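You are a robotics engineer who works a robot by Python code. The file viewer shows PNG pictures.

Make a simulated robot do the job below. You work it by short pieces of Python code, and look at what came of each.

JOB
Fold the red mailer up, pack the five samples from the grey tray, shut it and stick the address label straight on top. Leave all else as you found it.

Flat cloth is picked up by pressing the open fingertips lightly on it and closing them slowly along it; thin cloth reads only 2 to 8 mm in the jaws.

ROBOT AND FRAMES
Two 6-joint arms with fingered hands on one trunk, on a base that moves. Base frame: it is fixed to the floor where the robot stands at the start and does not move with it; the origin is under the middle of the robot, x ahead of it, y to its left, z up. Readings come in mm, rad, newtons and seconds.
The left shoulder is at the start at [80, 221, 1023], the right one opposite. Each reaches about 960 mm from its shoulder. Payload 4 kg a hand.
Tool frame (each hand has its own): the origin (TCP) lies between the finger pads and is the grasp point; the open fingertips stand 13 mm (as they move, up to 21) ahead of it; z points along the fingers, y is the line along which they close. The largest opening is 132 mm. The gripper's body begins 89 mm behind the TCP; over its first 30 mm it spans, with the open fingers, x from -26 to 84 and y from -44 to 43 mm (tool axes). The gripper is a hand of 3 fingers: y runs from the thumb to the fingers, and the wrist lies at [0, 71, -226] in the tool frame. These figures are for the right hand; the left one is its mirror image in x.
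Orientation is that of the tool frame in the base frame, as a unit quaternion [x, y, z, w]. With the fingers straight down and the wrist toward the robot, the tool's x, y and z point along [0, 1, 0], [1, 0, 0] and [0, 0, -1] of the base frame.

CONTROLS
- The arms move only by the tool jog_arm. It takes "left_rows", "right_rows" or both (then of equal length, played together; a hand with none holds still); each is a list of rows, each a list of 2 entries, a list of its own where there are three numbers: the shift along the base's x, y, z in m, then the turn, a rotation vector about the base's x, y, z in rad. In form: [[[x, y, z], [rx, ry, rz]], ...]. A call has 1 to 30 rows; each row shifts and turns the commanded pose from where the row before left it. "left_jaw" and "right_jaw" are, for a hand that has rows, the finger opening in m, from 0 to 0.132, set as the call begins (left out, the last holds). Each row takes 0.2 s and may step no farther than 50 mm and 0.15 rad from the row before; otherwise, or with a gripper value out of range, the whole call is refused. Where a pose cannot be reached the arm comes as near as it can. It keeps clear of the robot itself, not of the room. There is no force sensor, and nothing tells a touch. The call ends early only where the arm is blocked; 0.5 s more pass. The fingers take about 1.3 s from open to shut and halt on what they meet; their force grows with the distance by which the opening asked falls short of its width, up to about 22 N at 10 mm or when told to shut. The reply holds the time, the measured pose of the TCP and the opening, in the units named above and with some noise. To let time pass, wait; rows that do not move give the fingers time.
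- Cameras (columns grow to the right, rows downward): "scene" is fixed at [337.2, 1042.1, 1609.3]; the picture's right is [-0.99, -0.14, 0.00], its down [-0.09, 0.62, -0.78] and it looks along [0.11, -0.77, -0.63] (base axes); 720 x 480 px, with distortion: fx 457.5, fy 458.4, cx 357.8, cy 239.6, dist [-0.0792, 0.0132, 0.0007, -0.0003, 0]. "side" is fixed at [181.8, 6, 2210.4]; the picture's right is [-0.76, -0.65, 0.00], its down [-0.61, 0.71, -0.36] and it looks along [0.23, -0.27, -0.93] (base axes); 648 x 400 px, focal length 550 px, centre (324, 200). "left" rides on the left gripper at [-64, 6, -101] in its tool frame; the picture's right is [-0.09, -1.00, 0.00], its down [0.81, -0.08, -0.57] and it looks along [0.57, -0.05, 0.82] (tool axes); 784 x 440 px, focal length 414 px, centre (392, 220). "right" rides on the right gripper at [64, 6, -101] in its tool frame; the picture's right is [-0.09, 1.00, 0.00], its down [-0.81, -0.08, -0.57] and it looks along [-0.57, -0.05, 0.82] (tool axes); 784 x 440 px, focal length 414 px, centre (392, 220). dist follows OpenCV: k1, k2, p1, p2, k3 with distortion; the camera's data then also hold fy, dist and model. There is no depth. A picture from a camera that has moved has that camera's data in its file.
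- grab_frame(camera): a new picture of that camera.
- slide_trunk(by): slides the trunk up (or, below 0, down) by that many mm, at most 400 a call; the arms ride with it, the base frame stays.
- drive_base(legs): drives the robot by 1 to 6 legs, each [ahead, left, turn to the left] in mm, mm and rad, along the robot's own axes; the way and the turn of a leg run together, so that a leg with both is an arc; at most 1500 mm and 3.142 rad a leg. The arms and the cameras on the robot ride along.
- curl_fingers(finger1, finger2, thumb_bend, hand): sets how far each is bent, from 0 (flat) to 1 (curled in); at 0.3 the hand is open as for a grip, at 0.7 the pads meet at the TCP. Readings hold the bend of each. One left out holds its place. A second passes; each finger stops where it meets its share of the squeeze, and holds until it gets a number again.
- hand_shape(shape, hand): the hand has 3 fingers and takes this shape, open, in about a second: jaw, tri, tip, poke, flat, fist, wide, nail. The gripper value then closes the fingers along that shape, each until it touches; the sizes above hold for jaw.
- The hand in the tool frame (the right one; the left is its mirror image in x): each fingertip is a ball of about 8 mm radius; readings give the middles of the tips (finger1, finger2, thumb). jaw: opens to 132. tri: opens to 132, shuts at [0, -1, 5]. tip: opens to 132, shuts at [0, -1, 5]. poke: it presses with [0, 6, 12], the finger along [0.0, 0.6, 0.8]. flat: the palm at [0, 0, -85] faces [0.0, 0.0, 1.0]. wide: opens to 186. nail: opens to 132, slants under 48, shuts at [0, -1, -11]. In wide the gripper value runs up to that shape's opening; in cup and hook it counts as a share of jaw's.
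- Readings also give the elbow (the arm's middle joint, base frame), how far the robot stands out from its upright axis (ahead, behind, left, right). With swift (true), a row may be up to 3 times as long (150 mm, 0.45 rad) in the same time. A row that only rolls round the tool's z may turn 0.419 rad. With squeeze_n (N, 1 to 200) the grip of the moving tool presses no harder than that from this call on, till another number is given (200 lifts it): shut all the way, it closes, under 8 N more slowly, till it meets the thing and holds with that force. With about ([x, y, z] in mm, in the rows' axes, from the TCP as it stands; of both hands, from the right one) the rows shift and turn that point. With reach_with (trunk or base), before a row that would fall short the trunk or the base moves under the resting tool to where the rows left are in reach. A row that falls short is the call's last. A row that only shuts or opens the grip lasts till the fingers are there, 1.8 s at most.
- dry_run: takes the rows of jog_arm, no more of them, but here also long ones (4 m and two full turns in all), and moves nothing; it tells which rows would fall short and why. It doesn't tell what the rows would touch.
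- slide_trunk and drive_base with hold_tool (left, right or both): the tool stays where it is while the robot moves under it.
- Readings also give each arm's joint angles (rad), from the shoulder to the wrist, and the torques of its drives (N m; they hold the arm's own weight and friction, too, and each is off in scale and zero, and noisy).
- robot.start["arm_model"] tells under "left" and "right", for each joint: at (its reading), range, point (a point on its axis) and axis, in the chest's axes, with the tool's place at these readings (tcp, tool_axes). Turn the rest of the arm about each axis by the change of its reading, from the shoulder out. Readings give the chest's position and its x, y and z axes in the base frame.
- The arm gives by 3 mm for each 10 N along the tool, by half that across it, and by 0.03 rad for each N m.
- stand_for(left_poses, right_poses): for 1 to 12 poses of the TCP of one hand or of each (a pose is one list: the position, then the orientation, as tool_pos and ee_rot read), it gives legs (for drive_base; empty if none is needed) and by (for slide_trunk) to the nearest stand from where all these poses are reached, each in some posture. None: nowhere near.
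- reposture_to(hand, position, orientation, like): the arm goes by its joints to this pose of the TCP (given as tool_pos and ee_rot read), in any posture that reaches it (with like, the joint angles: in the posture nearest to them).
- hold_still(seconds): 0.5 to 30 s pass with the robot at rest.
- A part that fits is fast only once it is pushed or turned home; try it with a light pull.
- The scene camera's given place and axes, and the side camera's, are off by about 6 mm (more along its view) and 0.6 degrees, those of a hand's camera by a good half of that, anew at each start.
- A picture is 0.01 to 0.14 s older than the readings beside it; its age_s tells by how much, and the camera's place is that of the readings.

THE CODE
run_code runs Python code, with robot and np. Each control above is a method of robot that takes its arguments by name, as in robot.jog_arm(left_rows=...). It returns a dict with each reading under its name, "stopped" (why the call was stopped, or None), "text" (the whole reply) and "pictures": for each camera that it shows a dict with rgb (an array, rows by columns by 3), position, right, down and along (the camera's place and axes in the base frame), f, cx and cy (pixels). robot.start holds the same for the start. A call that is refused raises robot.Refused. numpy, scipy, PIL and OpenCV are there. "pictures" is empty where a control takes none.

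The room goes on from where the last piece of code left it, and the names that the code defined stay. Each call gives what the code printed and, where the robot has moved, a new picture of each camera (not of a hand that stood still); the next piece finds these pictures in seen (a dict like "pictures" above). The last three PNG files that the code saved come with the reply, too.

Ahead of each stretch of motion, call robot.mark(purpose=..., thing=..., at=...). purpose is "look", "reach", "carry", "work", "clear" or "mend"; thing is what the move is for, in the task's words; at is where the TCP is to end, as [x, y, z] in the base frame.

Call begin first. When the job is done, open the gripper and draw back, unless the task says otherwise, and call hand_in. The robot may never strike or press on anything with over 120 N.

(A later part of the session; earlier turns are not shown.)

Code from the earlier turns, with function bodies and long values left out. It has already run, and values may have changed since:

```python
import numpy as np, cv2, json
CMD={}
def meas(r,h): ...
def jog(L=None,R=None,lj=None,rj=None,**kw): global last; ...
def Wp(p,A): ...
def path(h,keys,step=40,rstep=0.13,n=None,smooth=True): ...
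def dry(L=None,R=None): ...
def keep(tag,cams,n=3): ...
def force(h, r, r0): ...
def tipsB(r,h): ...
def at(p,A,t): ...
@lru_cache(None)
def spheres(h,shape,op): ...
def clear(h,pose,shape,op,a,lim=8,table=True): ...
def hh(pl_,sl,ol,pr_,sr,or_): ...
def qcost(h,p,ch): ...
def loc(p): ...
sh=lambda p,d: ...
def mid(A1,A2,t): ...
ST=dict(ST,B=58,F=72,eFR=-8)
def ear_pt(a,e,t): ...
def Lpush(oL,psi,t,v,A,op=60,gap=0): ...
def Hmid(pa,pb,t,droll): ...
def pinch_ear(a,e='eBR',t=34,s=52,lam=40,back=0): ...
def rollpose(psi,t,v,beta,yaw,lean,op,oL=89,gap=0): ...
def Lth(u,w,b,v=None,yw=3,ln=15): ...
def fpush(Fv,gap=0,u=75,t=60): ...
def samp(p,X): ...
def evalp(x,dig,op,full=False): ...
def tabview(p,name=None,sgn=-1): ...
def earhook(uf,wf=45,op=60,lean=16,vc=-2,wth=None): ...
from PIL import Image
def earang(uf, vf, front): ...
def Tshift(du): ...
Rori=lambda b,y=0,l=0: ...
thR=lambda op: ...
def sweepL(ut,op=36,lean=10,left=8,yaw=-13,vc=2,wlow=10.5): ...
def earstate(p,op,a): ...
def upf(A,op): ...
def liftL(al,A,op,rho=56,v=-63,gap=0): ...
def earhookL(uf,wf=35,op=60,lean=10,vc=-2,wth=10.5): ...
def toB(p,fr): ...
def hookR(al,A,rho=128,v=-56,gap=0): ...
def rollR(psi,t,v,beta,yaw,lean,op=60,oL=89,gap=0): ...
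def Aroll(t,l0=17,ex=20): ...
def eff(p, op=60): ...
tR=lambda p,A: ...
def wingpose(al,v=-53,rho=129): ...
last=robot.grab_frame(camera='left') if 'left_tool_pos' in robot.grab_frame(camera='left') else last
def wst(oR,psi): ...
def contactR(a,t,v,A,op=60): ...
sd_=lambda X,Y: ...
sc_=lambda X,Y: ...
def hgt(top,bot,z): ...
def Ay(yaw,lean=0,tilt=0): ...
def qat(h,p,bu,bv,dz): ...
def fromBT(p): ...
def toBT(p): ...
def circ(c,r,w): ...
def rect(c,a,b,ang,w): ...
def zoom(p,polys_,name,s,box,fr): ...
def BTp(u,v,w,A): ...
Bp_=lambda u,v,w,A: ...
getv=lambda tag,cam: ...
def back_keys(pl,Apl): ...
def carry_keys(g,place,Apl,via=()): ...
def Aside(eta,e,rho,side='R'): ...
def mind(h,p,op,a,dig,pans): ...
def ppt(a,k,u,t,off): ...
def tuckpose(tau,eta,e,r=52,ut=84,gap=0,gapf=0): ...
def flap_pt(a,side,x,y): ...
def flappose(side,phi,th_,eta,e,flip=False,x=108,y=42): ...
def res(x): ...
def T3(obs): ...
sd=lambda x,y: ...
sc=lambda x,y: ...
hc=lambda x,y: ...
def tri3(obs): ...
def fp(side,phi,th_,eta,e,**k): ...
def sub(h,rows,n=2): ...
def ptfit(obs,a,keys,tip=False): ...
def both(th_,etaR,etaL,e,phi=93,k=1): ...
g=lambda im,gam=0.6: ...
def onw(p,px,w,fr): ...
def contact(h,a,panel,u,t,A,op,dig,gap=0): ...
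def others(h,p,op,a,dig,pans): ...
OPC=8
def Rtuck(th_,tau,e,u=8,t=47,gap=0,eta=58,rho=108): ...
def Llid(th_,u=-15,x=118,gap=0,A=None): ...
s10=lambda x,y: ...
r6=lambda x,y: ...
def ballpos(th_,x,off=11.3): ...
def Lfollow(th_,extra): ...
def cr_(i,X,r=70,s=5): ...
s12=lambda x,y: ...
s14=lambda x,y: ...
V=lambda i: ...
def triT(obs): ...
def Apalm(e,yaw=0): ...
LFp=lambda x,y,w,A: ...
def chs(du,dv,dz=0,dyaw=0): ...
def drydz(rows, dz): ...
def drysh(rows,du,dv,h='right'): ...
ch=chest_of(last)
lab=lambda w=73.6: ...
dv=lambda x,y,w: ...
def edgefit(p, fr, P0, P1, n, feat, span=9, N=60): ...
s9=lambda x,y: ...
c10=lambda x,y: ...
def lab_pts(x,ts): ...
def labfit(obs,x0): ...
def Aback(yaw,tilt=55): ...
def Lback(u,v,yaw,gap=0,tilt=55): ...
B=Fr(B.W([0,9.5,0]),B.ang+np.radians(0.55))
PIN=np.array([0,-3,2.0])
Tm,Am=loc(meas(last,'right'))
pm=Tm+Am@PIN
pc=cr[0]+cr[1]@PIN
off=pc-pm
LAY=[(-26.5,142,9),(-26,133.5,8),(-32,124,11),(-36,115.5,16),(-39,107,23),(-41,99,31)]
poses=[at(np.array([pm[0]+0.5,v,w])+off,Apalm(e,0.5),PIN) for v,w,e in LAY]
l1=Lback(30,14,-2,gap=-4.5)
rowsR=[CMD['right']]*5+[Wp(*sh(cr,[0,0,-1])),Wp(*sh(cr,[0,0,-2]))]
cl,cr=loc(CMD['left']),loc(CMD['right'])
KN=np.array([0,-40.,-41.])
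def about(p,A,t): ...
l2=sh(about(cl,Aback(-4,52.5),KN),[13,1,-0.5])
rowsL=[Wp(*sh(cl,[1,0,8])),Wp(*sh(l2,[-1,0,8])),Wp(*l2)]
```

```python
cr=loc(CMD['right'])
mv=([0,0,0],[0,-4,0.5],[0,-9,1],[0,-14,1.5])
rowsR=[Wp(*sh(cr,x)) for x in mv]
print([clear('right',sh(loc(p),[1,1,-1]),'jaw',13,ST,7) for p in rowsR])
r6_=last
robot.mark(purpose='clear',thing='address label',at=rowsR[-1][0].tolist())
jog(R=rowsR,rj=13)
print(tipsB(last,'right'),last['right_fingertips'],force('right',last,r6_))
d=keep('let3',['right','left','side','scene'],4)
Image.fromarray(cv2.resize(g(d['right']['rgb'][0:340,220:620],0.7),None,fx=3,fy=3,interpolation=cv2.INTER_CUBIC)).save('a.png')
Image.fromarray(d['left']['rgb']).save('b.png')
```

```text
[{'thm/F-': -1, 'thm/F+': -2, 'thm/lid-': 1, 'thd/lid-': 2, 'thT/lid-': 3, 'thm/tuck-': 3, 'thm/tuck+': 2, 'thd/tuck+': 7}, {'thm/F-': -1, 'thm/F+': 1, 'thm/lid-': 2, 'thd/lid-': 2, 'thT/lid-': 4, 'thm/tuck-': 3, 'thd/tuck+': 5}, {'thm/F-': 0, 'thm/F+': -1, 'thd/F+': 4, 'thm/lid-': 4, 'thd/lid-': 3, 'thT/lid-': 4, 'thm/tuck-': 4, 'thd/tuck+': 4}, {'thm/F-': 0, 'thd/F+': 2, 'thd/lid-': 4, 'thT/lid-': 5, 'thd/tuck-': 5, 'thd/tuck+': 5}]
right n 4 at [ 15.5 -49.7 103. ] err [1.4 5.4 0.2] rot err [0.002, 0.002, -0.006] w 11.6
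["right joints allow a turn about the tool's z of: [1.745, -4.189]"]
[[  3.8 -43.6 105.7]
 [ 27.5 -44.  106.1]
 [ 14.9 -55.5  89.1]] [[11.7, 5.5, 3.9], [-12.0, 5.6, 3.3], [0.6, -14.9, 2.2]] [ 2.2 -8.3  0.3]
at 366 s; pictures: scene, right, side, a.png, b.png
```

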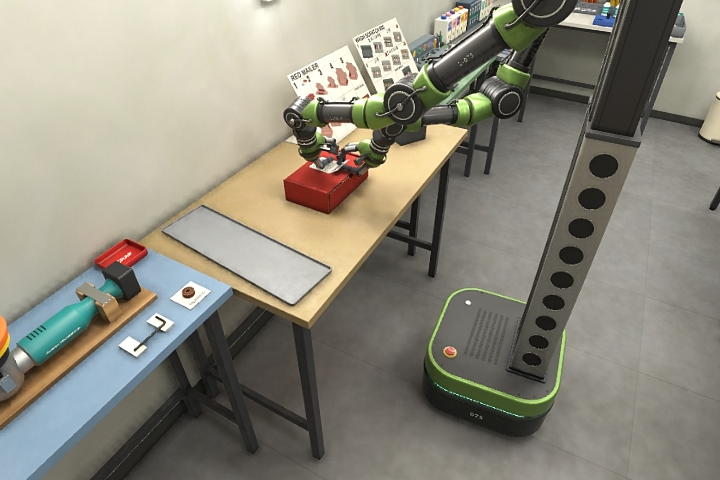

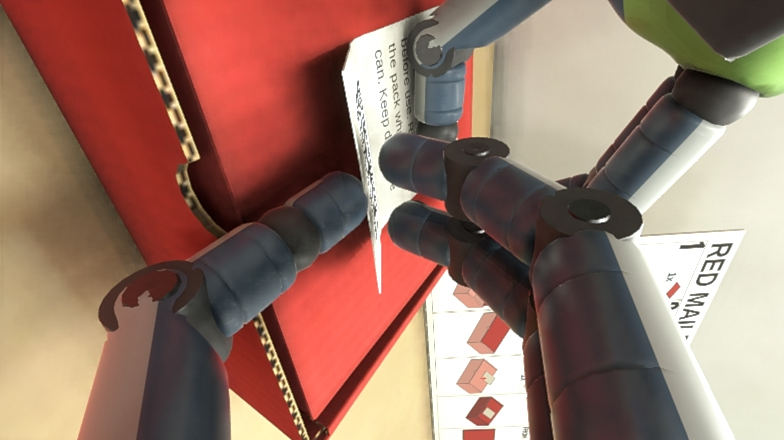

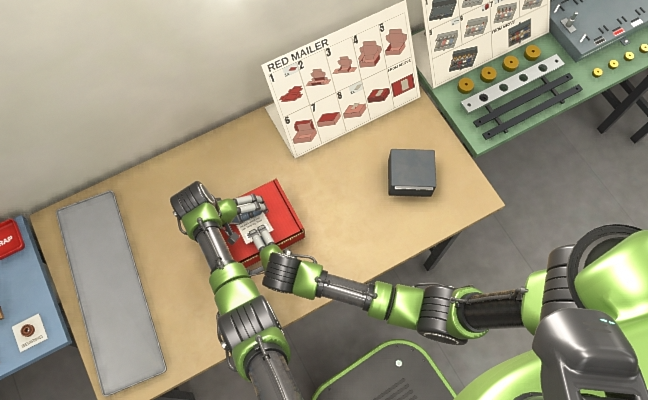

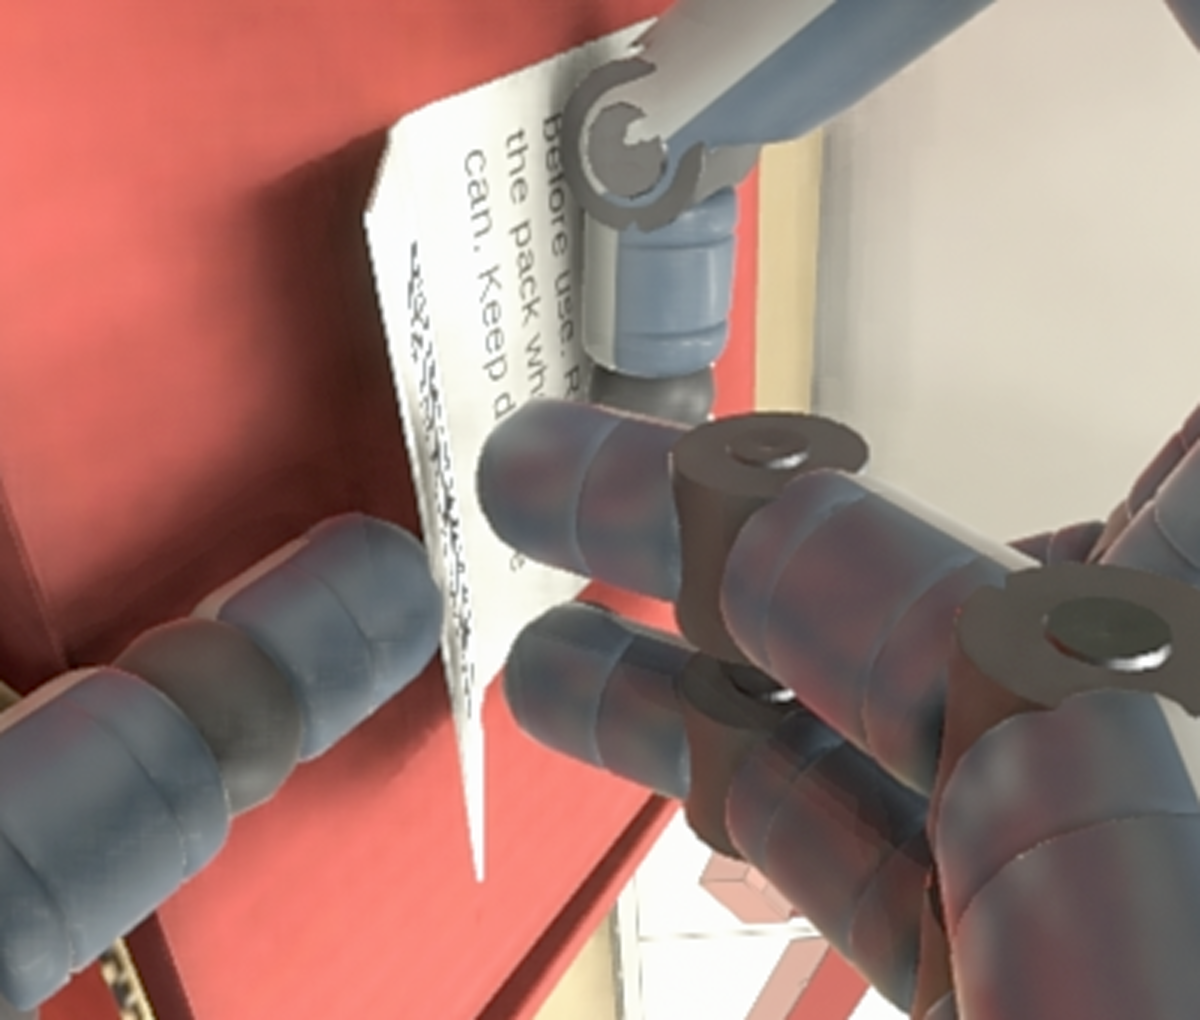

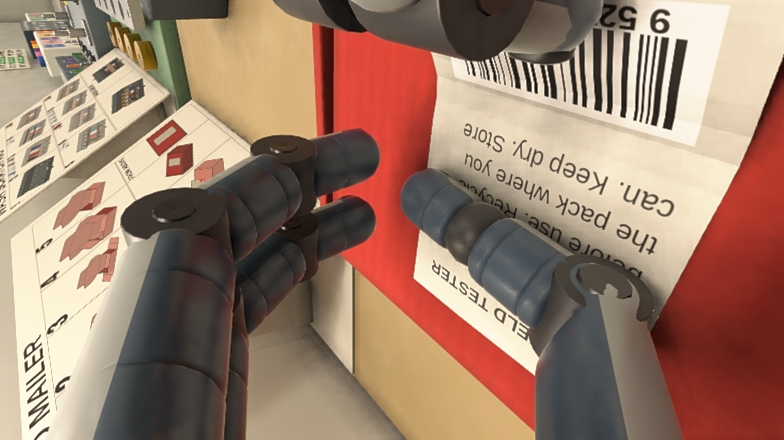

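```python
print(last['text'])
S,C,Lc,Rc=d['side'],d['scene'],d['left'],d['right']
Image.fromarray(cv2.resize(g(C['rgb'][130:200,295:385],0.8),None,fx=13,fy=13,interpolation=cv2.INTER_CUBIC)).save('b.png')
Image.fromarray(cv2.resize(S['rgb'][165:285,200:330],None,fx=9,fy=9,interpolation=cv2.INTER_CUBIC)).save('c.png')
Image.fromarray(cv2.resize(g(Rc['rgb'][120:380,80:340],0.6),None,fx=4,fy=4,interpolation=cv2.INTER_CUBIC)).save('a.png')
print(clear('right',loc(meas(last,'right')),'jaw',12,ST,5), hh(loc(meas(last,'left')),'jaw',OPC,loc(meas(last,'right')),'jaw',6))
```

```text
clock: 366.3
left_tool_pos: [620.6, -250.7, 897.7]
left_ee_rot: [0.877, -0.197, -0.095, 0.427]
left_gripper_width: 8.5
left_shape: jaw
left_bend: [0.68, 0.68, 0.68]
left_fingertips: [[-12.8, 12.4, 4.4], [12.5, 12.4, 5.0], [1.0, -11.5, 3.7]]
left_joint angles: [-0.086, 0.684, 0.0, 0.693, 0.209, -1.393, -1.681]
left_joint torques: [-0.81, 13.78, -0.61, 4.24, -0.77, 0.98, 0.27]
left_elbow: [368.6, -11.1, 1195.5]
right_tool_pos: [573.2, -199.7, 903.4]
right_ee_rot: [0.717, 0.492, 0.28, 0.406]
right_gripper_width: 11.6
right_shape: jaw
right_bend: [0.71, 0.71, 0.65]
right_fingertips: [[11.7, 5.5, 3.9], [-12.0, 5.6, 3.3], [0.6, -14.9, 2.2]]
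right_joint angles: [-0.716, 0.243, 0.0, 1.358, -0.244, -1.367, 0.822]
right_joint torques: [-3.76, 8.64, -0.8, 6.97, 0.52, -0.92, -0.33]
right_elbow: [113.9, -283.0, 1105.0]
right joints allow a turn about the tool's z of: [1.745, -4.189]
trunk travel left (down, up): [-716.0, 124.0]
robot x, y, heading: [-20.7, -105.2, -0.282]
stands out: [717.0, 290.0, 299.0, 321.0]
chest position: [-14.4, -104.9, 1462.5]
chest axes: [[0.9603, -0.2791, -0.0023], [0.2791, 0.9603, -0.0007], [0.0024, 0.0, 1.0]]
{'thm/F-': 2, 'thm/F+': 1} (22, 'cam', 'f1m')
at 366 s; pictures: b.png, c.png, a.png
```

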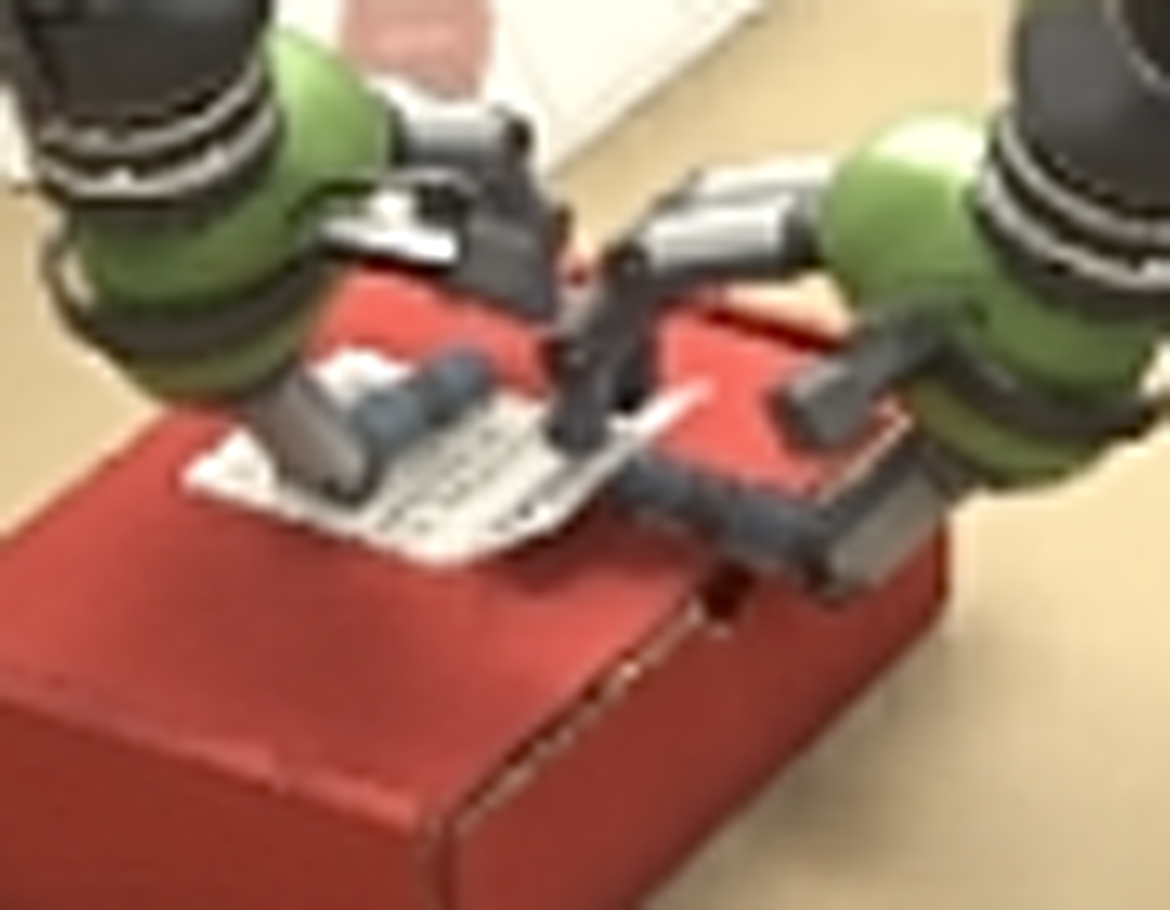

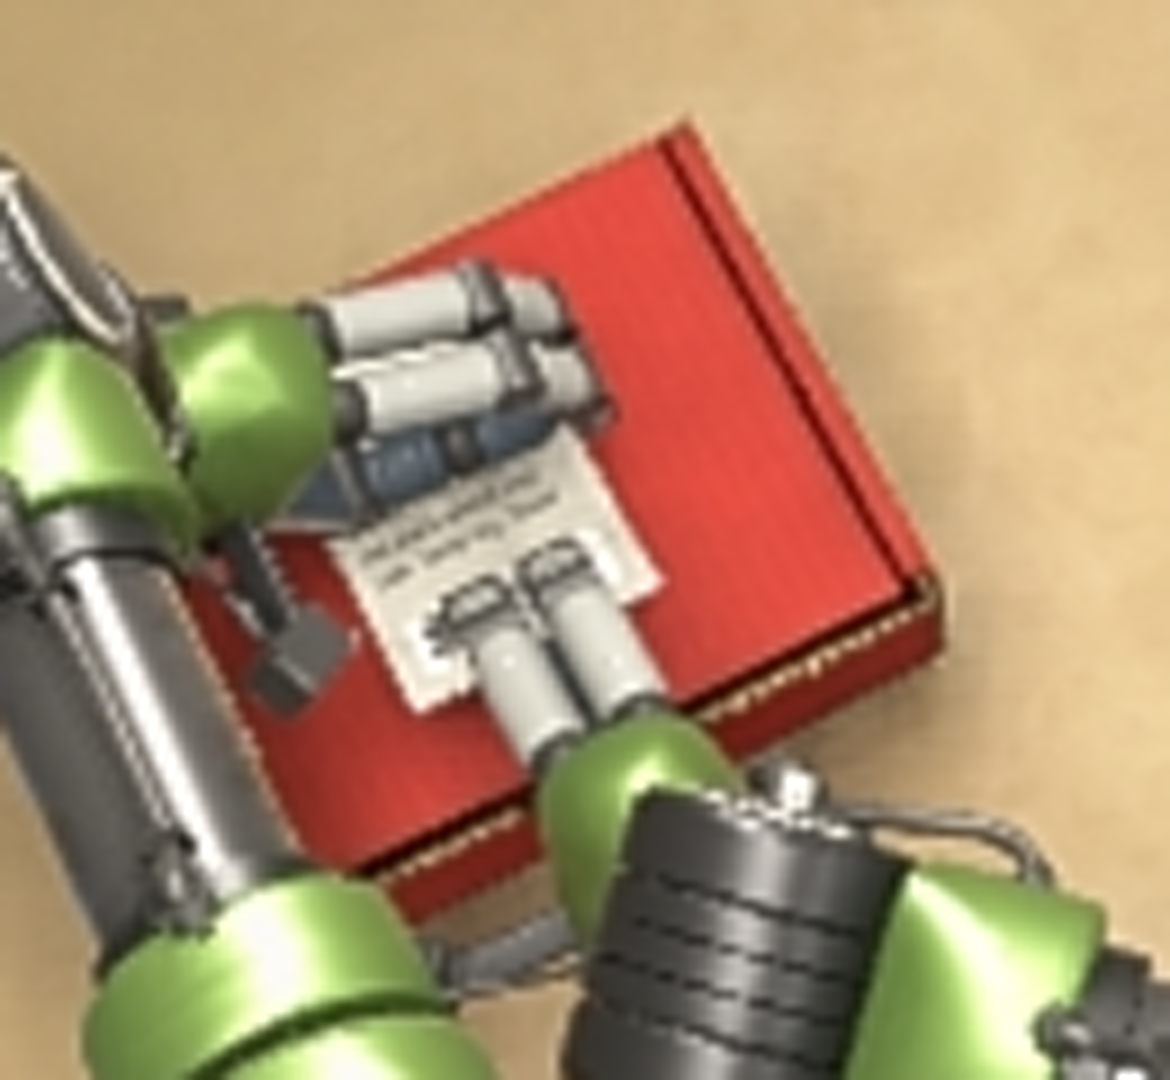

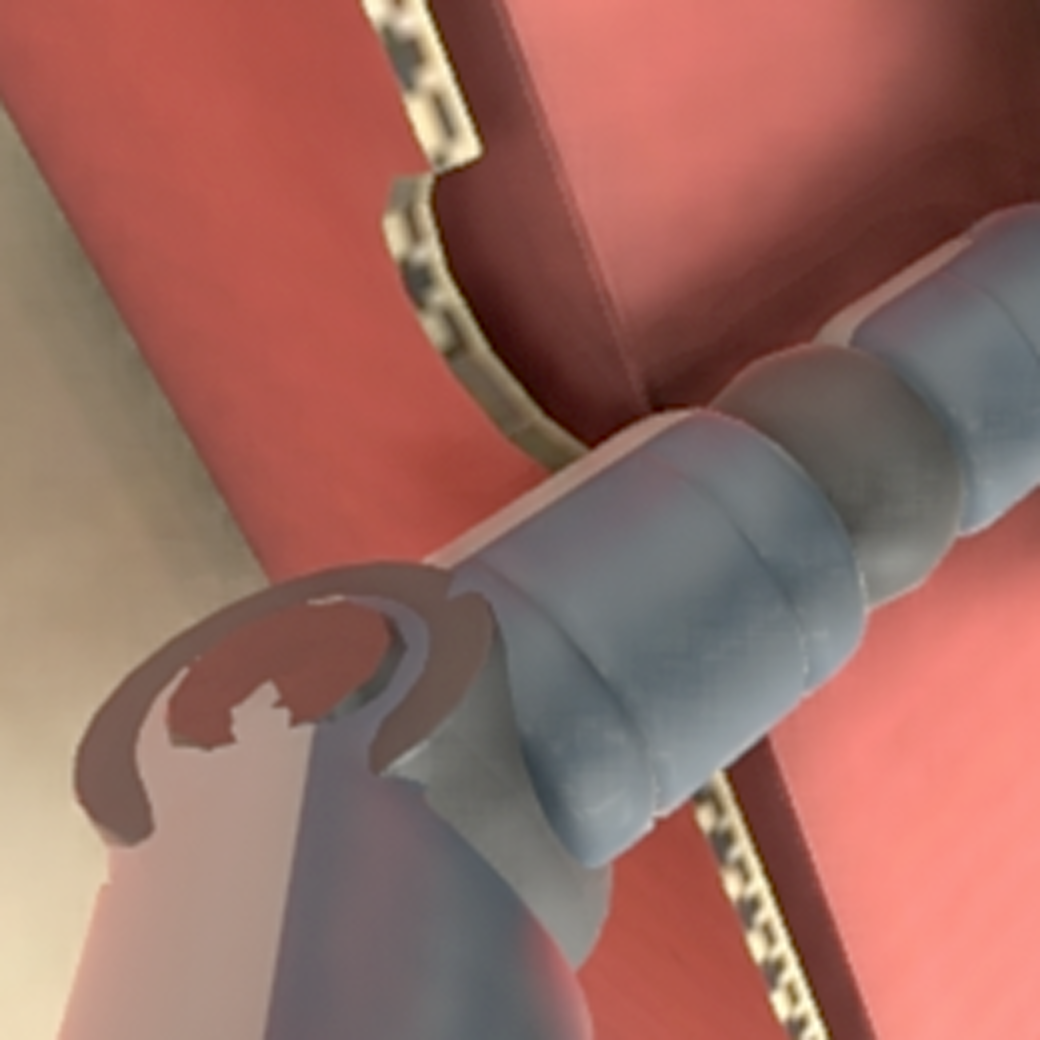

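```python
from PIL import Image
d=keep('res1',['left','right','side','scene'],3)
for c in ['left','right']:
    Image.fromarray(g(d[c]['rgb']) if callable(g) else d[c]['rgb']).resize((1568,880),Image.LANCZOS).save(f'/tmp/{c}.png')
im=d['scene']['rgb'][120:220,275:385]
a=Image.fromarray(np.asarray(im).astype('uint8')).resize((990,900),Image.LANCZOS)
im=d['side']['rgb'][165:285,200:330]
b=Image.fromarray(np.asarray(im).astype('uint8')).resize((975,900),Image.LANCZOS)
w=Image.new('RGB',(1965,900)); w.paste(a,(0,0)); w.paste(b,(990,0)); w.save('/tmp/both.png')
print(tipsB(last,'right'), tipsB(last,'left'))
print(loc(CMD['right']), loc(meas(last,'right')))
```

```text
[[  3.8 -43.6 105.7]
 [ 27.5 -44.  106.1]
 [ 14.9 -55.5  89.1]] [[ 56.1  -0.6 104.3]
 [ 58.4  24.6 104. ]
 [ 41.9  14.2  86. ]]
(array([ 14.13, -55.09, 102.75]), array([[-1.  , -0.  , -0.01],
       [-0.01,  0.52,  0.86],
       [ 0.  ,  0.86, -0.52]])) (array([ 15.54, -49.7 , 102.99]), array([[-1.  ,  0.  , -0.  ],
       [-0.  ,  0.51,  0.86],
       [ 0.  ,  0.86, -0.51]]))
at 366 s; pictures: left.png, right.png, both.png
```

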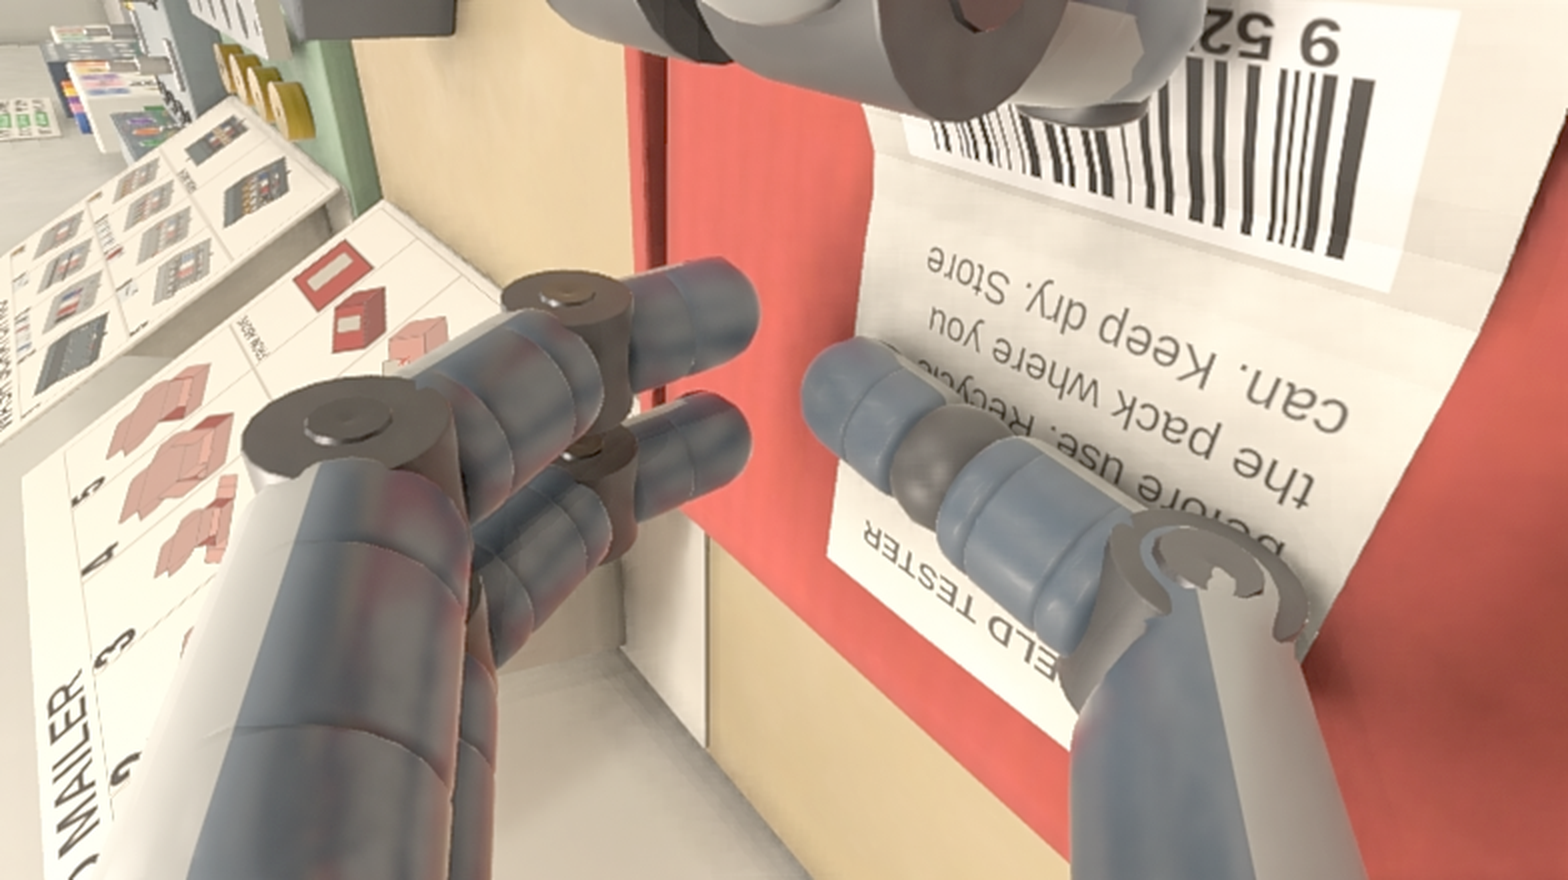

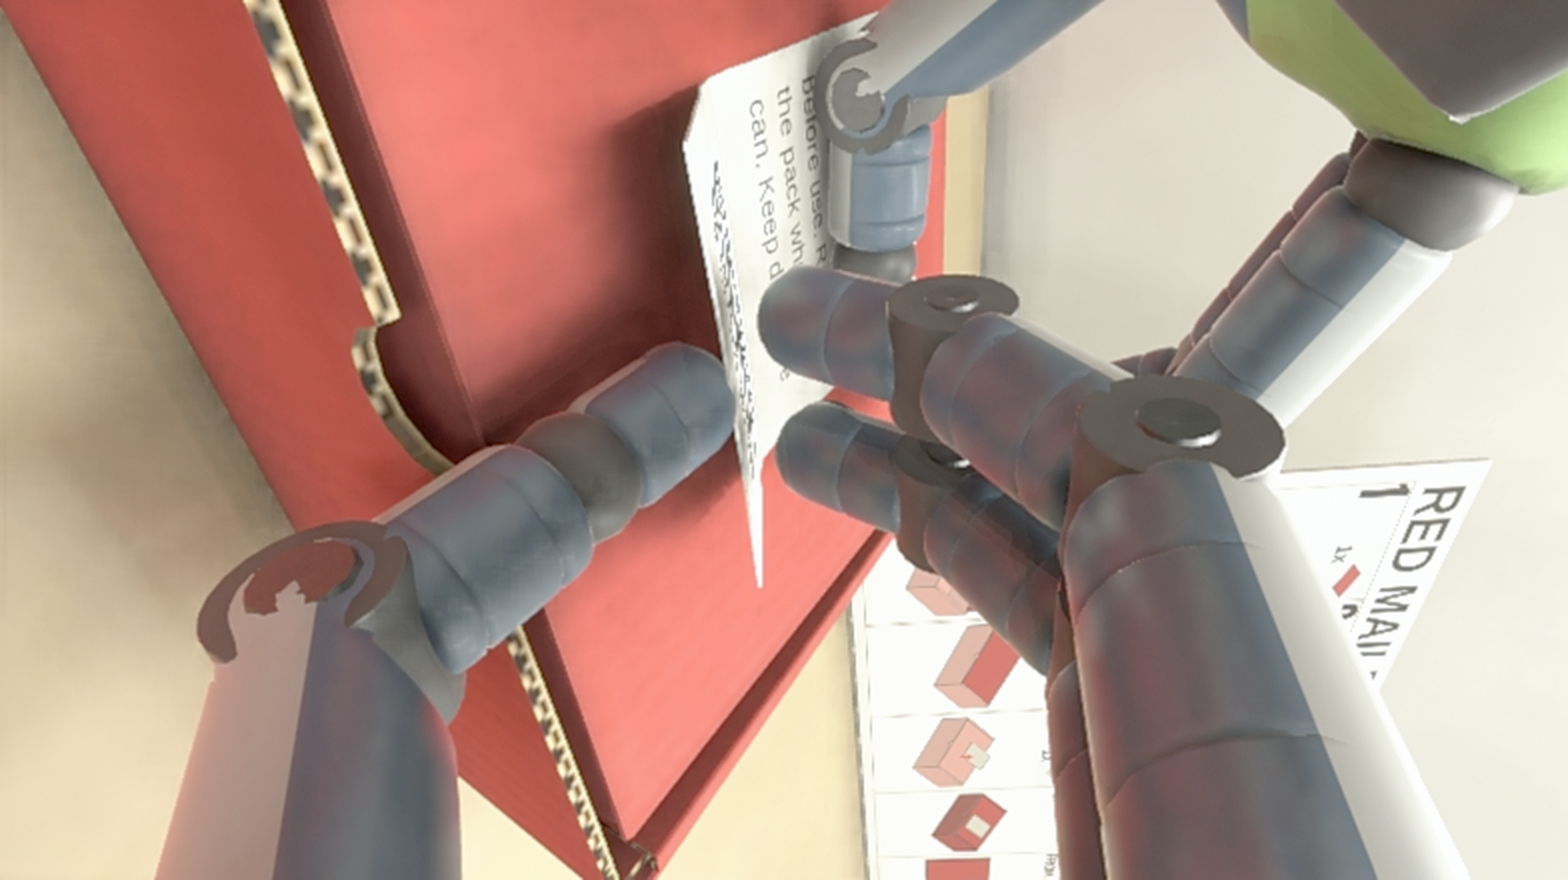

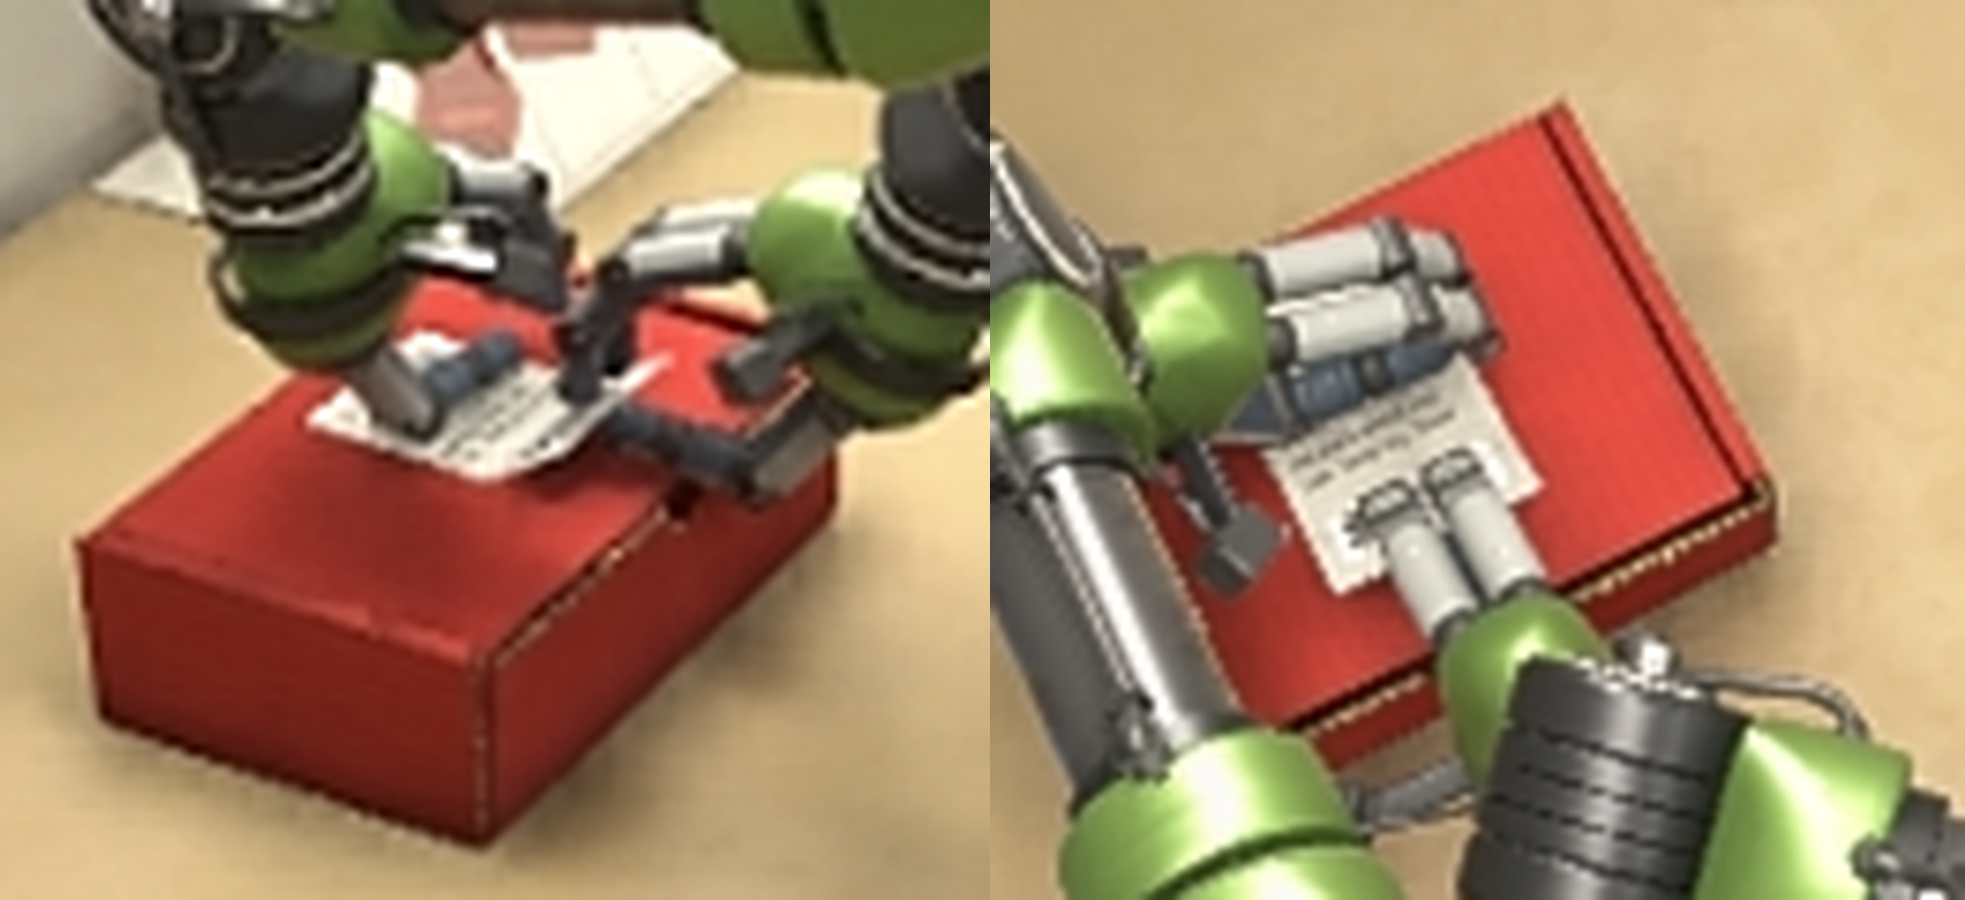

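```python
for op in [13,25,40,55]:
    print(op, hh(meas(last,'left'),'jaw',8,meas(last,'right'),'jaw',op), hh(meas(last,'left'),'jaw',8,CMD['right'],'jaw',op))
print(clear('right',loc(meas(last,'right')),'jaw',13,ST,12))
S_,N=spheres('right','jaw',13.)
P=B.L(S_[:,:3]@meas(last,'right')[1].T+meas(last,'right')[0])
for p,s,n in zip(P,S_,N):
    if n.startswith('th'): print(n,p.round(1),s[3])
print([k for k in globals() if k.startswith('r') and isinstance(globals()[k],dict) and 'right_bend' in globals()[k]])
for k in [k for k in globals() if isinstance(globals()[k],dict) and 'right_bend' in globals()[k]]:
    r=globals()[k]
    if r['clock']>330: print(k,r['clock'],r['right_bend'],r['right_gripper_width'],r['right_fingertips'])
```

```text
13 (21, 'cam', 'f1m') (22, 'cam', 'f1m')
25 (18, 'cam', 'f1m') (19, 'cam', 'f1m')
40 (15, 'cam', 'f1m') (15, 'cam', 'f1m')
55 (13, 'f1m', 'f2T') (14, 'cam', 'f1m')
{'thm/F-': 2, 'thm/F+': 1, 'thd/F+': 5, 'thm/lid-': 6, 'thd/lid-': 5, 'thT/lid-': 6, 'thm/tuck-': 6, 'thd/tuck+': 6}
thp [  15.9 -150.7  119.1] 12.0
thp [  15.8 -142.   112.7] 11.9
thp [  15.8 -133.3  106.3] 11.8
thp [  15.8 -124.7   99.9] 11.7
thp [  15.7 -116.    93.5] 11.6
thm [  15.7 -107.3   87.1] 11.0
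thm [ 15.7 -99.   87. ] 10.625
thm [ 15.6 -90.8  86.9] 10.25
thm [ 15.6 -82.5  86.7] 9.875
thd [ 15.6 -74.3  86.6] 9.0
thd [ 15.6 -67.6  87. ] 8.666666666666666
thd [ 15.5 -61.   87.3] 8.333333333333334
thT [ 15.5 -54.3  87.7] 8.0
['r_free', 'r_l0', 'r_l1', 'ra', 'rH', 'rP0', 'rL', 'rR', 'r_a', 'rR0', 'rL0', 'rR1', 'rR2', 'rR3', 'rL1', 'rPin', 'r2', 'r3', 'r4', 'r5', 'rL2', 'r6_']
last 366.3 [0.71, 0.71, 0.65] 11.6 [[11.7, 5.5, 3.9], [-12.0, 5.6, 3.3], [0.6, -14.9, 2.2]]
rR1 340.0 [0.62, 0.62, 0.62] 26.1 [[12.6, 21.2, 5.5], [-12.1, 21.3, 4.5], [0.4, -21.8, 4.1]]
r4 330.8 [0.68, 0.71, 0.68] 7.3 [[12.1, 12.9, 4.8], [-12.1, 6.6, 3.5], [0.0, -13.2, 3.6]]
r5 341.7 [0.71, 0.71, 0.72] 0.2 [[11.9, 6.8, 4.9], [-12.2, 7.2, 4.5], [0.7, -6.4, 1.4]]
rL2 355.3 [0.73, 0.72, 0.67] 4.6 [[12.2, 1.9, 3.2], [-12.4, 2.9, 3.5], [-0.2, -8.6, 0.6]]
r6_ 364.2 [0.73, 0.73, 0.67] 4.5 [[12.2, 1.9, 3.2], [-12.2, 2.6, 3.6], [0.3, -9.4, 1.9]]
at 366 s; pictures: none, as the robot has not moved
```

```python
r7=last
robot.mark(purpose='clear',thing='address label',at=[float(x) for x in CMD['right'][0]])
last=robot.curl_fingers(finger1=0.58,finger2=0.58,hand='right')
print(last['stopped'],last['right_bend'],last['right_gripper_width'],last['right_fingertips'])
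print('R err',((meas(last,'right')[0]-CMD['right'][0])@B.R).round(1),'dF',force('right',last,r7),'L dF',force('left',last,r7))
def show(tag,cams=('left','right','side','scene')):
    d=keep(tag,list(cams),2)
    for c in ['left','right']:
        if c in d: Image.fromarray(g(d[c]['rgb'])).resize((1568,880),Image.LANCZOS).save(f'/tmp/{c}.png')
    a=Image.fromarray(np.asarray(d['scene']['rgb'][120:220,275:385]).astype('uint8')).resize((990,900),Image.LANCZOS)
    b=Image.fromarray(np.asarray(d['side']['rgb'][165:285,200:330]).astype('uint8')).resize((975,900),Image.LANCZOS)
    w=Image.new('RGB',(1965,900)); w.paste(a,(0,0)); w.paste(b,(990,0)); w.save('/tmp/both.png')
    return d
d=show('res2')
```

```text
None [0.57, 0.57, 0.65] 28.0 [[11.9, 29.1, 5.4], [-12.1, 29.1, 4.9], [0.5, -12.4, 0.3]]
R err [ 1.5  0.4 -0.4] dF [-0.5 10.2 -1.7] L dF [-0.9 -2.5  0.7]
at 367 s; pictures: scene, right, side, left.png, right.png, both.png
```

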